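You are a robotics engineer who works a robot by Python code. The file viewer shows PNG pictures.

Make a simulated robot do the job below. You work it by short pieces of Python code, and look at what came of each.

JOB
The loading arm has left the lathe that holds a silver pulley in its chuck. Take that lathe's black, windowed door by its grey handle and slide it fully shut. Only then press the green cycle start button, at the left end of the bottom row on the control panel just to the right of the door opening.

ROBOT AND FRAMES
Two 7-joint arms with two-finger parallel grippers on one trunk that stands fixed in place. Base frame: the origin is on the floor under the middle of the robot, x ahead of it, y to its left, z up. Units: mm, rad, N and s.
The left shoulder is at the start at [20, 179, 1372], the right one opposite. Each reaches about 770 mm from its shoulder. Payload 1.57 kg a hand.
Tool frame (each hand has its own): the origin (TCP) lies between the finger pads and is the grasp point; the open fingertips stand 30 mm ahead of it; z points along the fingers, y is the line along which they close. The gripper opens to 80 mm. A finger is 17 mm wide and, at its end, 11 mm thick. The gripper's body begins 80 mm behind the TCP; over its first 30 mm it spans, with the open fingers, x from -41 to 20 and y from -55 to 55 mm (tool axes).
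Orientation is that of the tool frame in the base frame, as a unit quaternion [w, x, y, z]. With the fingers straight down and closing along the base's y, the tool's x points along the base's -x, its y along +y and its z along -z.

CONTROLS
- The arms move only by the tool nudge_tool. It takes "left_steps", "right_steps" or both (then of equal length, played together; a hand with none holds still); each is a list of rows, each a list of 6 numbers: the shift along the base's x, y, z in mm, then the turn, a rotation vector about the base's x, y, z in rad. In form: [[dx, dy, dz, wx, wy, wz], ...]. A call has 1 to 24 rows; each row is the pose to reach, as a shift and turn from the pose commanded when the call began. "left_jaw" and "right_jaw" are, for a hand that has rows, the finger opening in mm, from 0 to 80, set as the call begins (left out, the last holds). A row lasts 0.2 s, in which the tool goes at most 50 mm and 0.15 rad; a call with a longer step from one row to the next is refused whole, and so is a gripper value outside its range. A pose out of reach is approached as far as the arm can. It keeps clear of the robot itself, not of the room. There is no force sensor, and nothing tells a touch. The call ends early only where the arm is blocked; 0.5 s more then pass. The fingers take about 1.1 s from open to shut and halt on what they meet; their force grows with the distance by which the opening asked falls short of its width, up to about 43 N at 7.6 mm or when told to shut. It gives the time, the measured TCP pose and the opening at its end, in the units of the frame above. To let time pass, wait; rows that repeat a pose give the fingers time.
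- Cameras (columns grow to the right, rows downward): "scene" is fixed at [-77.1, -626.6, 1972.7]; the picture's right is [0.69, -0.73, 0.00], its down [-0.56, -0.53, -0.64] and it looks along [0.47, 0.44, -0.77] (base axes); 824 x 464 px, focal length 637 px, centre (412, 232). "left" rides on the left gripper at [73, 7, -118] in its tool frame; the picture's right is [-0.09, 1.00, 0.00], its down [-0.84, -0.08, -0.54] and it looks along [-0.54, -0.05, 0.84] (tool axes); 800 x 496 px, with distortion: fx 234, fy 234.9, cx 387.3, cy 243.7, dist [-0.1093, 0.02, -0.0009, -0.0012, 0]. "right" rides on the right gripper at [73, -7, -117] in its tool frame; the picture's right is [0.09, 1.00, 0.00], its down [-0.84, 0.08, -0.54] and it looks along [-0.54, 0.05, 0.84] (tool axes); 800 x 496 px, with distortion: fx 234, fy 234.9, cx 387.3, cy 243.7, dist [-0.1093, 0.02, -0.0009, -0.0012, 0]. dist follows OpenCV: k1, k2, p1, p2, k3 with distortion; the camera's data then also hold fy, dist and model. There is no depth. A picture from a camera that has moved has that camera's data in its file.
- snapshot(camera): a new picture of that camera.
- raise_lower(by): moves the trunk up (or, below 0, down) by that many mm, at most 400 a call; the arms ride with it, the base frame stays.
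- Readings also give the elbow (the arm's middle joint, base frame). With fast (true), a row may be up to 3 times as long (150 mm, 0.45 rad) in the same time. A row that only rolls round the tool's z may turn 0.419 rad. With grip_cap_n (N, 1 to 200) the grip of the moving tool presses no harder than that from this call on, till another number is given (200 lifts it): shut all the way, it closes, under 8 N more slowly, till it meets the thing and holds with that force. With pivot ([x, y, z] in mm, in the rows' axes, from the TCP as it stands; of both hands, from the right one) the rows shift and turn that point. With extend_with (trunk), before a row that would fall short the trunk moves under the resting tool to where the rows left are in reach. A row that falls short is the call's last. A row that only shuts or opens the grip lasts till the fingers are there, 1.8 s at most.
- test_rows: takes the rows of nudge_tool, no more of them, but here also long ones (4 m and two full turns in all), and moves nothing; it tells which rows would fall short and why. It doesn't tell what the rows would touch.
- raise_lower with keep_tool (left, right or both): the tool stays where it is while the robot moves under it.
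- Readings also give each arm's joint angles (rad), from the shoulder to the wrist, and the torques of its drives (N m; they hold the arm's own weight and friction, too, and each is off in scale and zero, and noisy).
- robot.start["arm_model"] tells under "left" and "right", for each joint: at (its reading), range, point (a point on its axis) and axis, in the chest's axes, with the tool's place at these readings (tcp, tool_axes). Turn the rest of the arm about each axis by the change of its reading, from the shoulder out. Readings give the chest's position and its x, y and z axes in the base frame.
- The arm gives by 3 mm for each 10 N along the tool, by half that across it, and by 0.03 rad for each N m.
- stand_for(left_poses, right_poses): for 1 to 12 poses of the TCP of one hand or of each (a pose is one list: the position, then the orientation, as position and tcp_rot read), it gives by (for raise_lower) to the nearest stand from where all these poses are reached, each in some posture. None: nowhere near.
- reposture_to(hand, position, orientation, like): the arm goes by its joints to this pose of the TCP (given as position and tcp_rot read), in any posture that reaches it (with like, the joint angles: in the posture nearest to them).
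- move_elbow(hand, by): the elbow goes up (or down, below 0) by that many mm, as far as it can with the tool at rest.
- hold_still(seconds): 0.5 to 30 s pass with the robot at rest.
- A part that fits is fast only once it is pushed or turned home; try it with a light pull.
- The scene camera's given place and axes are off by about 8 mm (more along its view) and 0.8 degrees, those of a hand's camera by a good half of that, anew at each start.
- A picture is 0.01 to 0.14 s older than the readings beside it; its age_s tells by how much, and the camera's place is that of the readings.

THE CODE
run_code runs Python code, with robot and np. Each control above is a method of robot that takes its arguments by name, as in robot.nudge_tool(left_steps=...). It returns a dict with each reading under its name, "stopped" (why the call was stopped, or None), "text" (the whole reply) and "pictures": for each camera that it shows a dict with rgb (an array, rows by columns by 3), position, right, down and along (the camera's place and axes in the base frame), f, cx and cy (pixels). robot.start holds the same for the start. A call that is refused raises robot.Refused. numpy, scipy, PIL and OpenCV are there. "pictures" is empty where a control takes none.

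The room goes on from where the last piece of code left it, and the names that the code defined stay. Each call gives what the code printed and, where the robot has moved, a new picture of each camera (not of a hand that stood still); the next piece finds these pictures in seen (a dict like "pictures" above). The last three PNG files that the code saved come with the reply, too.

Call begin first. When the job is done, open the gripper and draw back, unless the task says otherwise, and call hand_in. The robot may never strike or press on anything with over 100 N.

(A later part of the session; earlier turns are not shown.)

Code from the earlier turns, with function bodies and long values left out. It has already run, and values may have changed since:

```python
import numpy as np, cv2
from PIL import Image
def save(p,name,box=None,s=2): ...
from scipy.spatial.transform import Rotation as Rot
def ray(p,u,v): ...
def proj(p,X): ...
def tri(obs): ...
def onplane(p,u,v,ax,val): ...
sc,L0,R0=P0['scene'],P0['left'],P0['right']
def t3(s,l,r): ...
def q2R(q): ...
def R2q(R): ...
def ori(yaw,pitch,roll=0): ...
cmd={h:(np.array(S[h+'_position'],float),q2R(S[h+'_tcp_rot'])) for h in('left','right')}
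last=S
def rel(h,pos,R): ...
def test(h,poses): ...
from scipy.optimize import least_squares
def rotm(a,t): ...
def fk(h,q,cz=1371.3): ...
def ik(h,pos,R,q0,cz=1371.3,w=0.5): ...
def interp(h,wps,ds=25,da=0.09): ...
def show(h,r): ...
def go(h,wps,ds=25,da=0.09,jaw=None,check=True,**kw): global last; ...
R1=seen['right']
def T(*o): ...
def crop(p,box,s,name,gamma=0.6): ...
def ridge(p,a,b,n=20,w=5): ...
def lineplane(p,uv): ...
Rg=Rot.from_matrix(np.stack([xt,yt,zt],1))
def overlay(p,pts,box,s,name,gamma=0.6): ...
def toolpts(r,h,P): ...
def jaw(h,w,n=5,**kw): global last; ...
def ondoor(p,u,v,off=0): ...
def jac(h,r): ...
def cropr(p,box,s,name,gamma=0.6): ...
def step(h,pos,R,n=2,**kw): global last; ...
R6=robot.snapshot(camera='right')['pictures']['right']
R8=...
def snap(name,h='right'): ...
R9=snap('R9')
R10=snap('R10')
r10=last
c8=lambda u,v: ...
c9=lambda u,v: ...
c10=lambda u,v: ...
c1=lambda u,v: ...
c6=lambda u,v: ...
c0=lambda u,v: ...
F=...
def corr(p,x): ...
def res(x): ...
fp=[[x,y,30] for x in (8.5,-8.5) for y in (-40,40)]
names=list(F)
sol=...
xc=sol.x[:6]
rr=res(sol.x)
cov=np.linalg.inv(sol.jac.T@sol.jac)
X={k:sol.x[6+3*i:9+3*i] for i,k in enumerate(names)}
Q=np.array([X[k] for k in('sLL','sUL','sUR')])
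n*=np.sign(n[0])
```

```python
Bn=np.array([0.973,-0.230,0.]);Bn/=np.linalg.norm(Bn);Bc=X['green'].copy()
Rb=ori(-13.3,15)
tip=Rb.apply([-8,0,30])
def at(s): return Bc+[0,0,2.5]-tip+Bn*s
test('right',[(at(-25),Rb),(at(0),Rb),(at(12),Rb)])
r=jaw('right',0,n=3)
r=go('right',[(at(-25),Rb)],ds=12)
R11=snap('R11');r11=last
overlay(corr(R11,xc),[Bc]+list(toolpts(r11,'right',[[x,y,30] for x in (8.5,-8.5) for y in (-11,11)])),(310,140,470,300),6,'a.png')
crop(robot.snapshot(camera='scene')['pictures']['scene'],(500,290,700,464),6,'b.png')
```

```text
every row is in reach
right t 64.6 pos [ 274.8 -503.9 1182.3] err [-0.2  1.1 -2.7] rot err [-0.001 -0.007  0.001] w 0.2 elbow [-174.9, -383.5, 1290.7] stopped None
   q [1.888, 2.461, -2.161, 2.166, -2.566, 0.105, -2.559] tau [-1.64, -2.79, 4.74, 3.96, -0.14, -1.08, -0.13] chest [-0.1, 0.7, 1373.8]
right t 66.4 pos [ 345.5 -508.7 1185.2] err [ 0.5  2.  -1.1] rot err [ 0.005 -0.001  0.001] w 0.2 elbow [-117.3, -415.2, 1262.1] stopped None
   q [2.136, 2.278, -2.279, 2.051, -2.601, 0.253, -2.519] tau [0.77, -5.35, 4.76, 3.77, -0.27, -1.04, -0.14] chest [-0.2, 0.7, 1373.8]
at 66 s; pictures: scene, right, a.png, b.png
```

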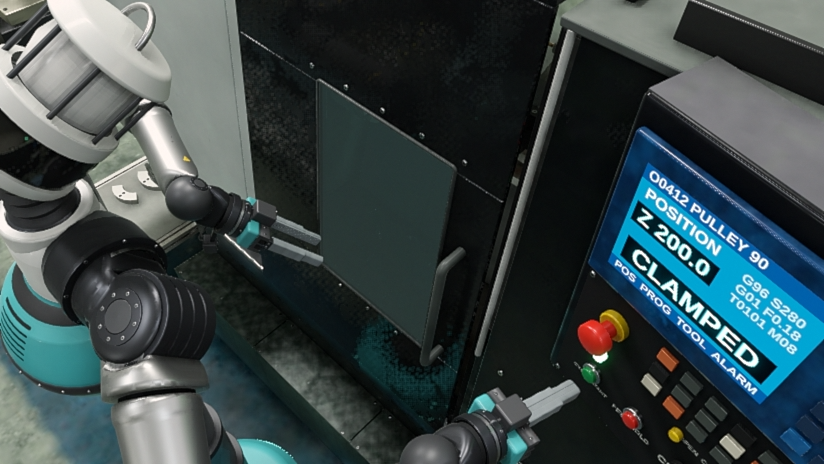

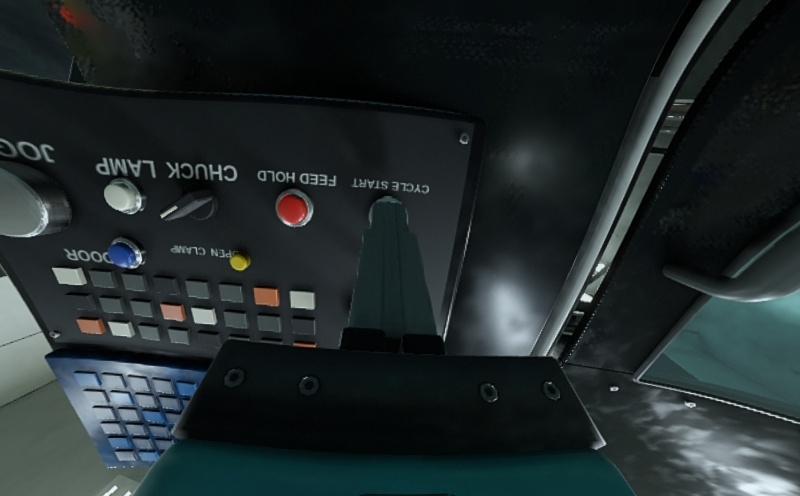

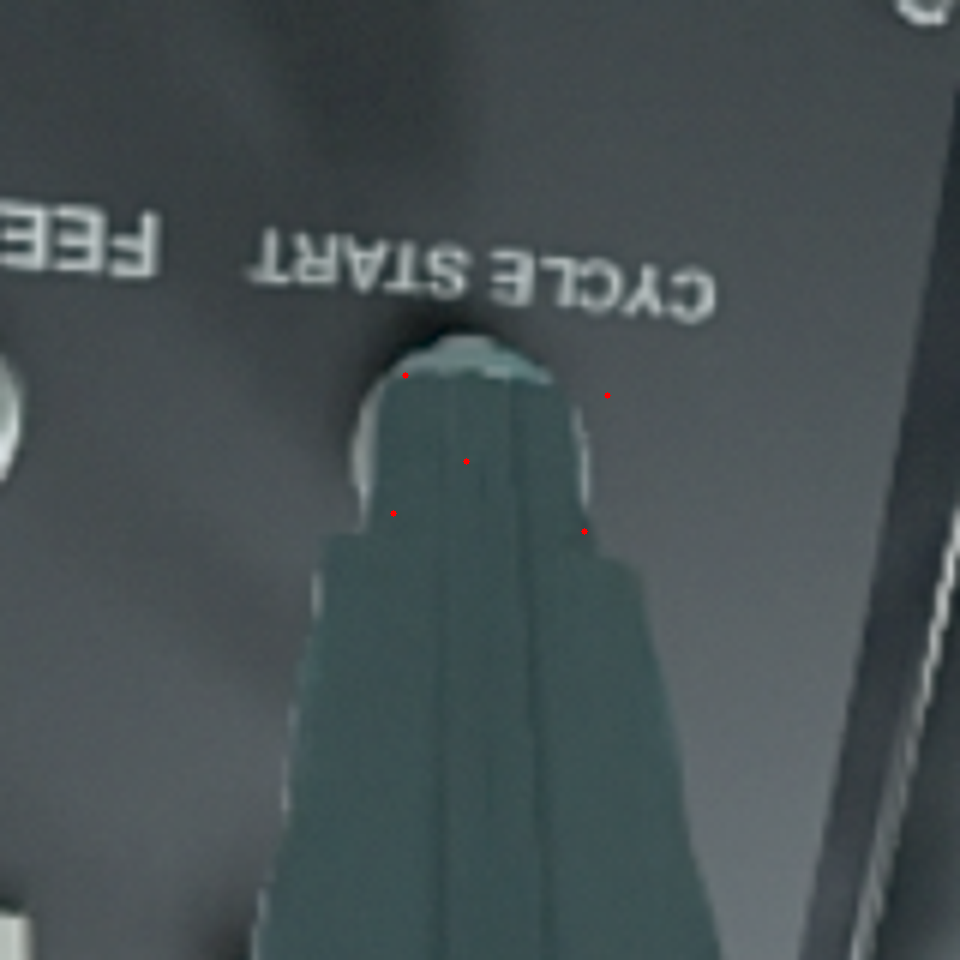

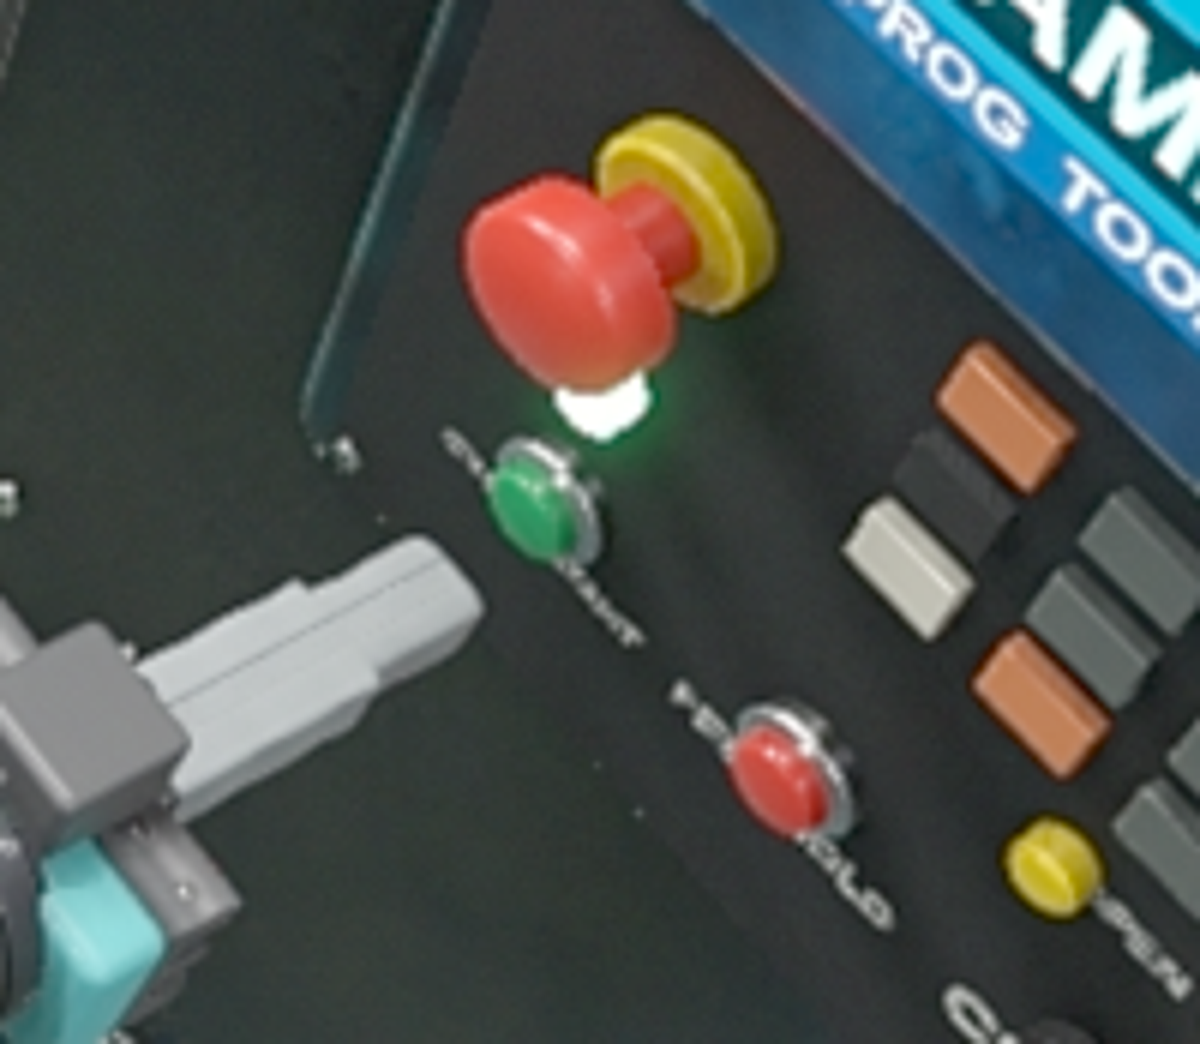

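```python
def prog(r):
    t=np.array(r['right_position'])+q2R(r['right_tcp_rot']).apply([-8,0,30])-Bc
    print('   tip: along %.1f lateral %.1f up %.1f'%(t@Bn,t@np.cross([0,0,1],Bn),t[2]))
r=robot.hold_still(seconds=0.5);show('right',r);prog(r)
r=step('right',at(-6),Rb,n=5);prog(r)
r=robot.hold_still(seconds=0.5);show('right',r);prog(r)
R12=snap('R12')
overlay(corr(R12,xc),[Bc]+list(toolpts(r,'right',[[x,y,30] for x in (8.5,-8.5) for y in (-11,11)])),(310,140,470,300),6,'a.png')
crop(robot.snapshot(camera='scene')['pictures']['scene'],(540,330,640,430),10,'b.png')
```

```text
right t 66.9 pos [ 345.5 -508.8 1185.2] err [ 0.5  1.9 -1.1] rot err [ 0.005 -0.001 -0.001] w 0.2 elbow [-117.3, -414.5, 1263.6] stopped None
   q [2.136, 2.279, -2.279, 2.051, -2.601, 0.253, -2.519] tau [0.31, -5.29, 4.77, 4.23, -0.2, -1.07, -0.13] chest [-0.1, 0.7, 1373.8]
   tip: along -25.0 lateral 1.9 up 1.4
right t 68.2 pos [ 364.5 -515.2 1185.4] err [ 1.  -0.1 -0.9] rot err [ 0.005 -0.002 -0.002] w 0.2 elbow [-100.0, -417.8, 1259.5] stopped None
   q [2.204, 2.229, -2.327, 2.0, -2.613, 0.269, -2.501] tau [0.93, -7.1, 4.82, 3.89, -0.23, -0.98, -0.1] chest [0.0, 0.7, 1373.8]
   tip: along -5.0 lateral 0.1 up 1.6
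right t 68.7 pos [ 364.3 -515.2 1185.3] err [ 0.8 -0.1 -1. ] rot err [ 0.005 -0.001 -0.001] w 0.2 elbow [-100.0, -417.8, 1259.5] stopped None
   q [2.204, 2.229, -2.327, 2.002, -2.613, 0.269, -2.501] tau [0.62, -6.24, 4.9, 4.03, -0.21, -1.05, -0.11] chest [-0.1, 0.7, 1373.8]
   tip: along -5.2 lateral 0.0 up 1.5
at 69 s; pictures: scene, right, a.png, b.png
```

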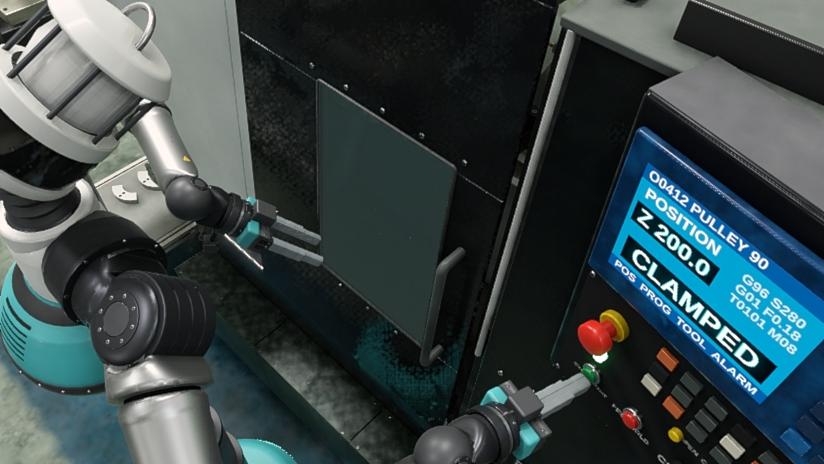

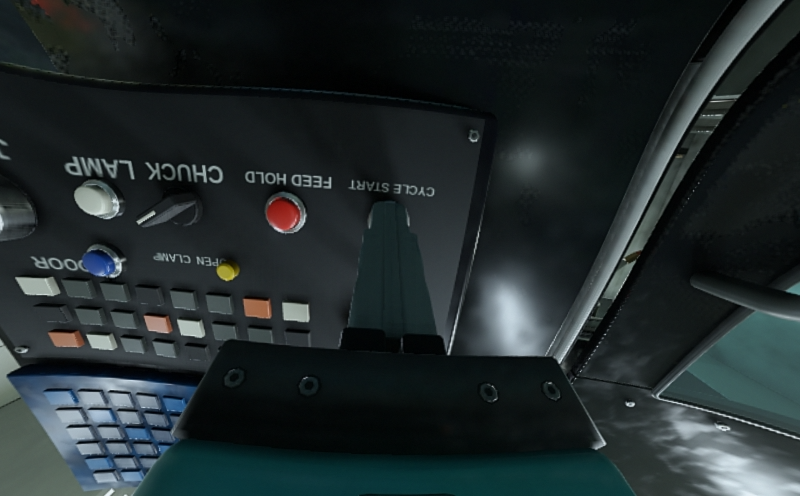

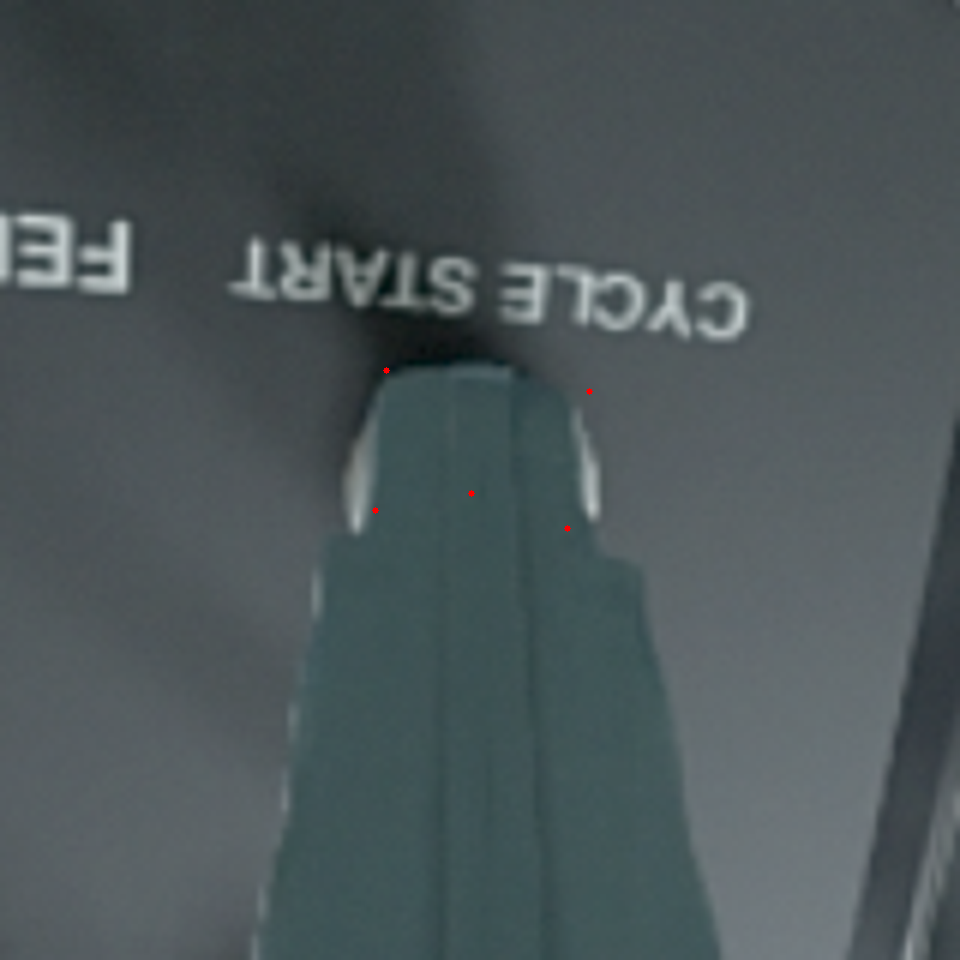

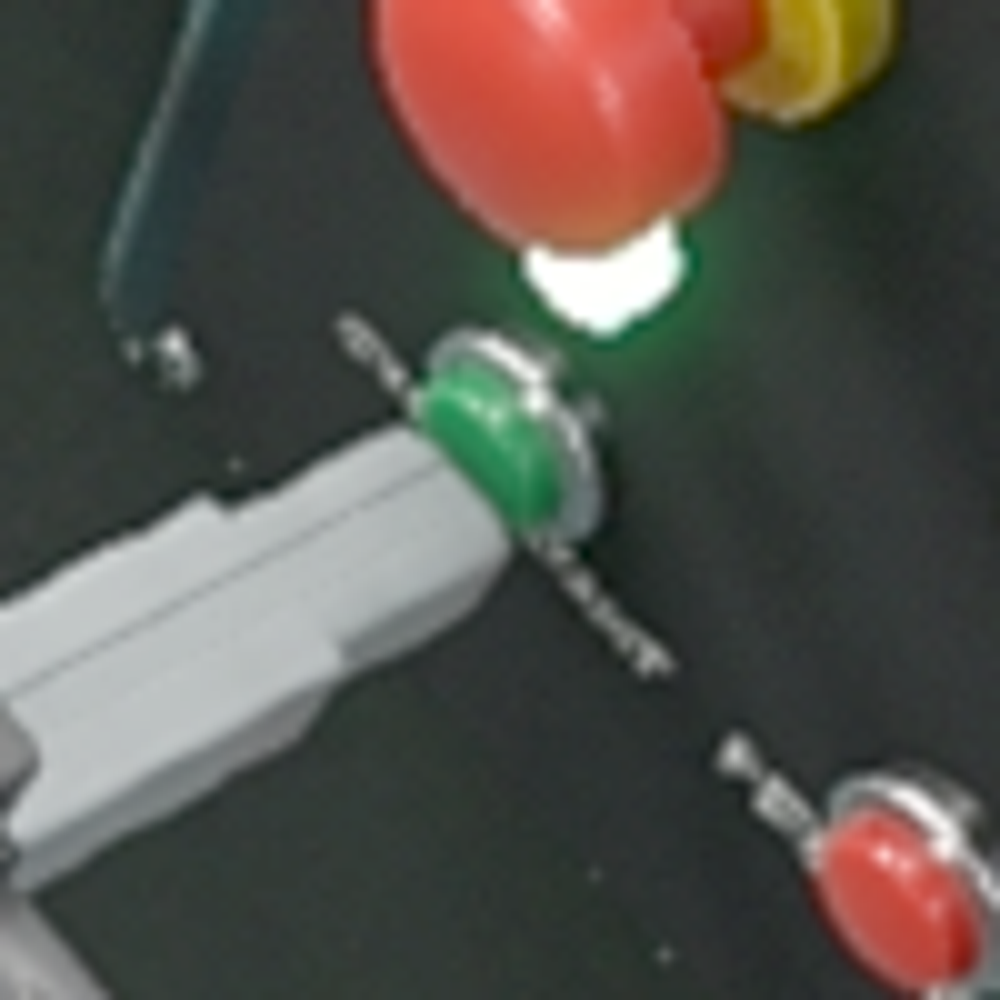

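```python
ims=[]
for s in (-1,1.5,4,6.5,9,11.5):
    r=step('right',at(s),Rb,n=2);prog(r)
    p=robot.snapshot(camera='scene')['pictures']['scene'];ims.append(p)
    lag=(cmd['right'][0]-np.array(r['right_position']))@Bn;print('   s',s,'lag',lag.round(1))
    if r['stopped'] or lag>4.5: break
a=np.concatenate([cv2.resize(p['rgb'][345:405,560:620],None,fx=5,fy=5,interpolation=cv2.INTER_CUBIC) for p in ims],1);Image.fromarray(a).save('a.png')
```

```text
right t 69.5 pos [ 368.3 -515.9 1184.2] err [-0.1  0.3 -2.1] rot err [ 0.005 -0.001  0.001] w 0.2 elbow [-93.8, -422.4, 1262.2] stopped None
   q [2.22, 2.218, -2.339, 1.99, -2.616, 0.272, -2.498] tau [1.25, -7.77, 5.03, 3.64, -0.22, -1.02, -0.09] chest [-0.3, 0.9, 1373.8]
   tip: along -1.1 lateral 0.4 up 0.4
   s -1 lag 0.1
right t 70.7 pos [ 369.9 -515.7 1184.7] err [-0.9  1.1 -1.6] rot err [ 0.005 -0.001  0.001] w 0.2 elbow [-93.9, -424.2, 1259.9] stopped None
   q [2.227, 2.211, -2.344, 1.984, -2.616, 0.274, -2.496] tau [2.22, -8.86, 5.09, 3.43, -0.35, -1.14, -0.08] chest [-0.6, -0.1, 1373.7]
   tip: along 0.4 lateral 0.9 up 0.9
   s 1.5 lag 1.1
right t 71.8 pos [ 370.1 -515.7 1184.7] err [-3.1  1.7 -1.6] rot err [ 0.006 -0.001 -0.   ] w 0.2 elbow [-91.9, -427.3, 1260.4] stopped None
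   q [2.232, 2.208, -2.349, 1.981, -2.618, 0.276, -2.494] tau [2.4, -10.06, 6.0, 2.83, -0.3, -1.58, -0.09] chest [-1.1, -0.1, 1373.9]
   tip: along 0.6 lateral 0.9 up 0.8
   s 4 lag 3.4
right t 73.0 pos [ 370.2 -515.7 1184.7] err [-5.5  2.3 -1.6] rot err [ 0.006 -0.001 -0.   ] w 0.2 elbow [-91.9, -426.4, 1260.3] stopped None
   q [2.238, 2.206, -2.353, 1.979, -2.62, 0.279, -2.492] tau [3.13, -11.19, 6.09, 3.63, -0.41, -1.65, -0.09] chest [-3.0, 0.7, 1373.7]
   tip: along 0.7 lateral 0.9 up 0.8
   s 6.5 lag 5.8
at 74 s; pictures: scene, right, a.png
```

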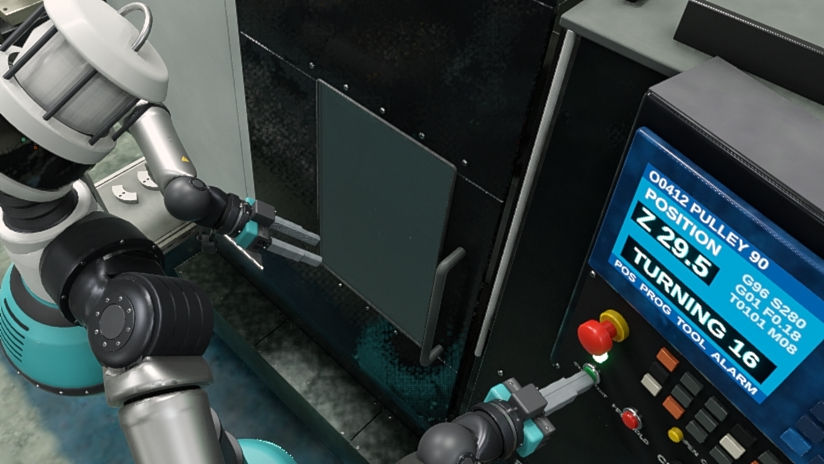

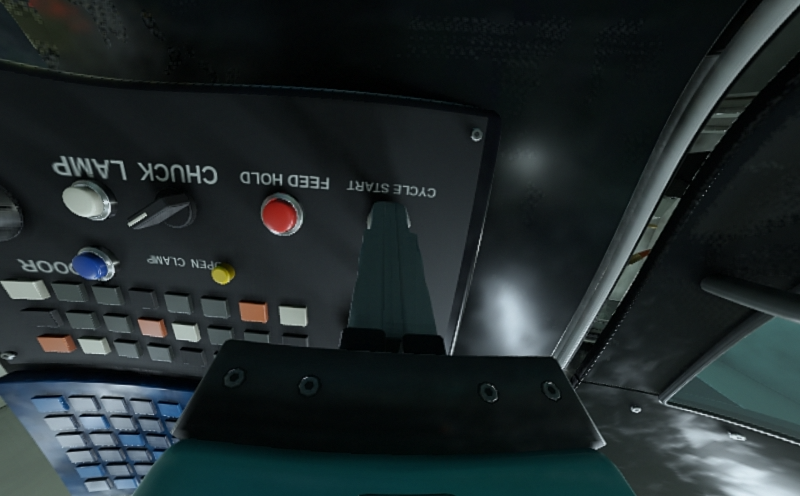

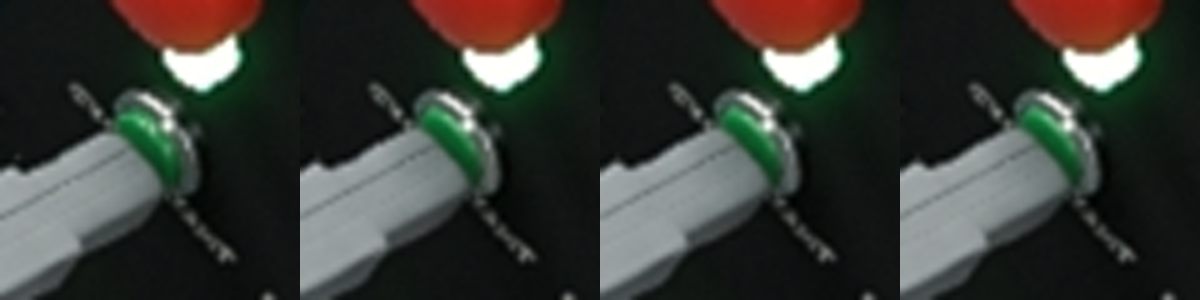

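```python
r=step('right',at(-25),Rb,n=3)
r=go('right',[(at(-110),Rb)],ds=15)
r=jaw('right',80,n=3)
r=go('left',[([300,-20,1090],Rg)],ds=10)
r=jaw('left',80,n=3)
r=robot.hold_still(seconds=1.5);show('left',r);show('right',r)
```

```text
right t 79.2 pos [ 345.  -510.1 1186.9] err [-0.   0.6  0.6] rot err [ 0.005  0.    -0.002] w 0.2 elbow [-116.3, -418.5, 1267.2] stopped None
   q [2.122, 2.278, -2.271, 2.054, -2.608, 0.248, -2.505] tau [0.7, -6.16, 4.48, 3.54, -0.22, -1.05, -0.13] chest [0.1, 0.8, 1371.4]
right t 81.3 pos [ 262.2 -490.8 1185.1] err [-0.1  0.4 -1.2] rot err [ 0.005 -0.001 -0.001] w 0.2 elbow [-191.3, -372.9, 1298.2] stopped None
   q [1.838, 2.508, -2.147, 2.224, -2.594, 0.091, -2.531] tau [-1.81, -2.65, 4.29, 3.55, -0.11, -1.14, -0.11] chest [-0.1, 0.9, 1371.4]
right t 83.3 pos [ 262.5 -490.9 1184.9] err [ 0.2  0.3 -1.4] rot err [ 0.005 -0.001 -0.001] w 79.3 elbow [-187.4, -371.8, 1299.7] stopped None
   q [1.838, 2.506, -2.149, 2.222, -2.594, 0.091, -2.531] tau [-1.9, -2.17, 4.39, 3.83, -0.11, -1.05, -0.12] chest [-0.2, 0.9, 1371.4]
left t 84.6 pos [ 299.5  -20.  1090.3] err [-0.5  0.   0.3] rot err [0.002 0.004 0.003] w 39.7 elbow [238.8, 344.6, 1269.9] stopped None
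   q [1.157, 0.686, -1.911, 2.484, 0.044, -1.222, 1.48] tau [7.82, 0.01, 3.11, 2.4, -0.82, 0.07, 0.17] chest [-0.4, 1.0, 1371.4]
left t 86.0 pos [ 299.7  -20.2 1090.3] err [-0.3 -0.2  0.3] rot err [0.002 0.004 0.003] w 80.0 elbow [238.8, 344.6, 1269.9] stopped None
   q [1.157, 0.686, -1.911, 2.482, 0.044, -1.222, 1.48] tau [7.71, 0.65, 3.58, 2.03, -0.78, 0.13, 0.12] chest [-0.2, 0.9, 1371.4]
left t 87.7 pos [ 299.7  -20.2 1090.3] err [-0.3 -0.2  0.3] rot err [0.002 0.004 0.003] w 80.0 elbow [238.8, 344.6, 1269.9] stopped None
   q [1.157, 0.686, -1.911, 2.482, 0.044, -1.222, 1.48] tau [7.83, 0.7, 3.66, 2.67, -0.76, 0.11, 0.09] chest [-0.2, 0.9, 1371.4]
right t 87.7 pos [ 262.5 -490.9 1184.9] err [ 0.2  0.3 -1.4] rot err [ 0.005  0.    -0.002] w 79.3 elbow [-187.4, -371.8, 1299.7] stopped None
   q [1.838, 2.506, -2.149, 2.222, -2.594, 0.091, -2.531] tau [-1.95, -2.01, 4.36, 3.88, -0.11, -1.04, -0.13] chest [-0.2, 0.9, 1371.4]
at 88 s; pictures: scene, right, left
```

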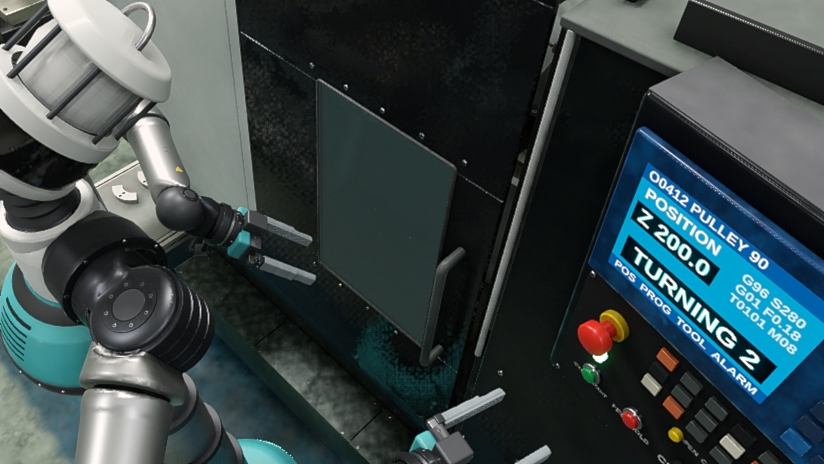

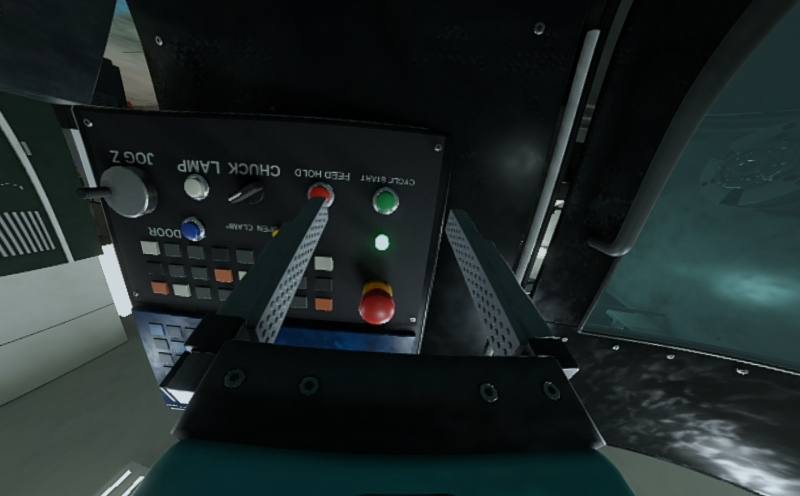

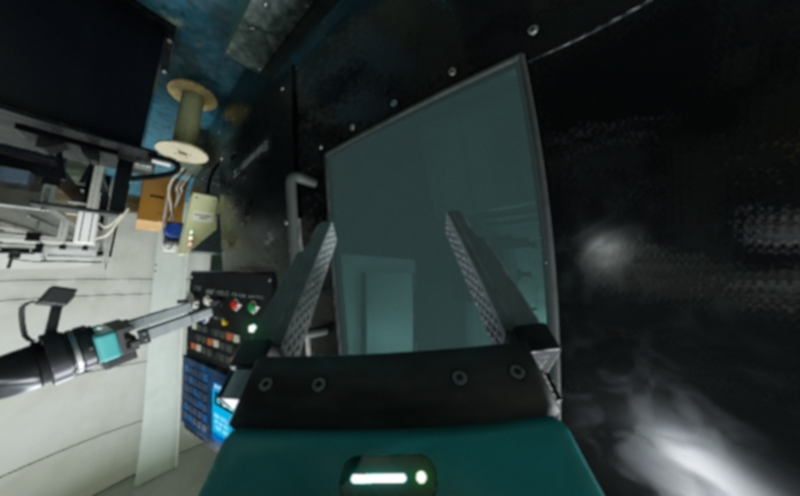

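Request:
hand_in()

```text
Handed in.
```

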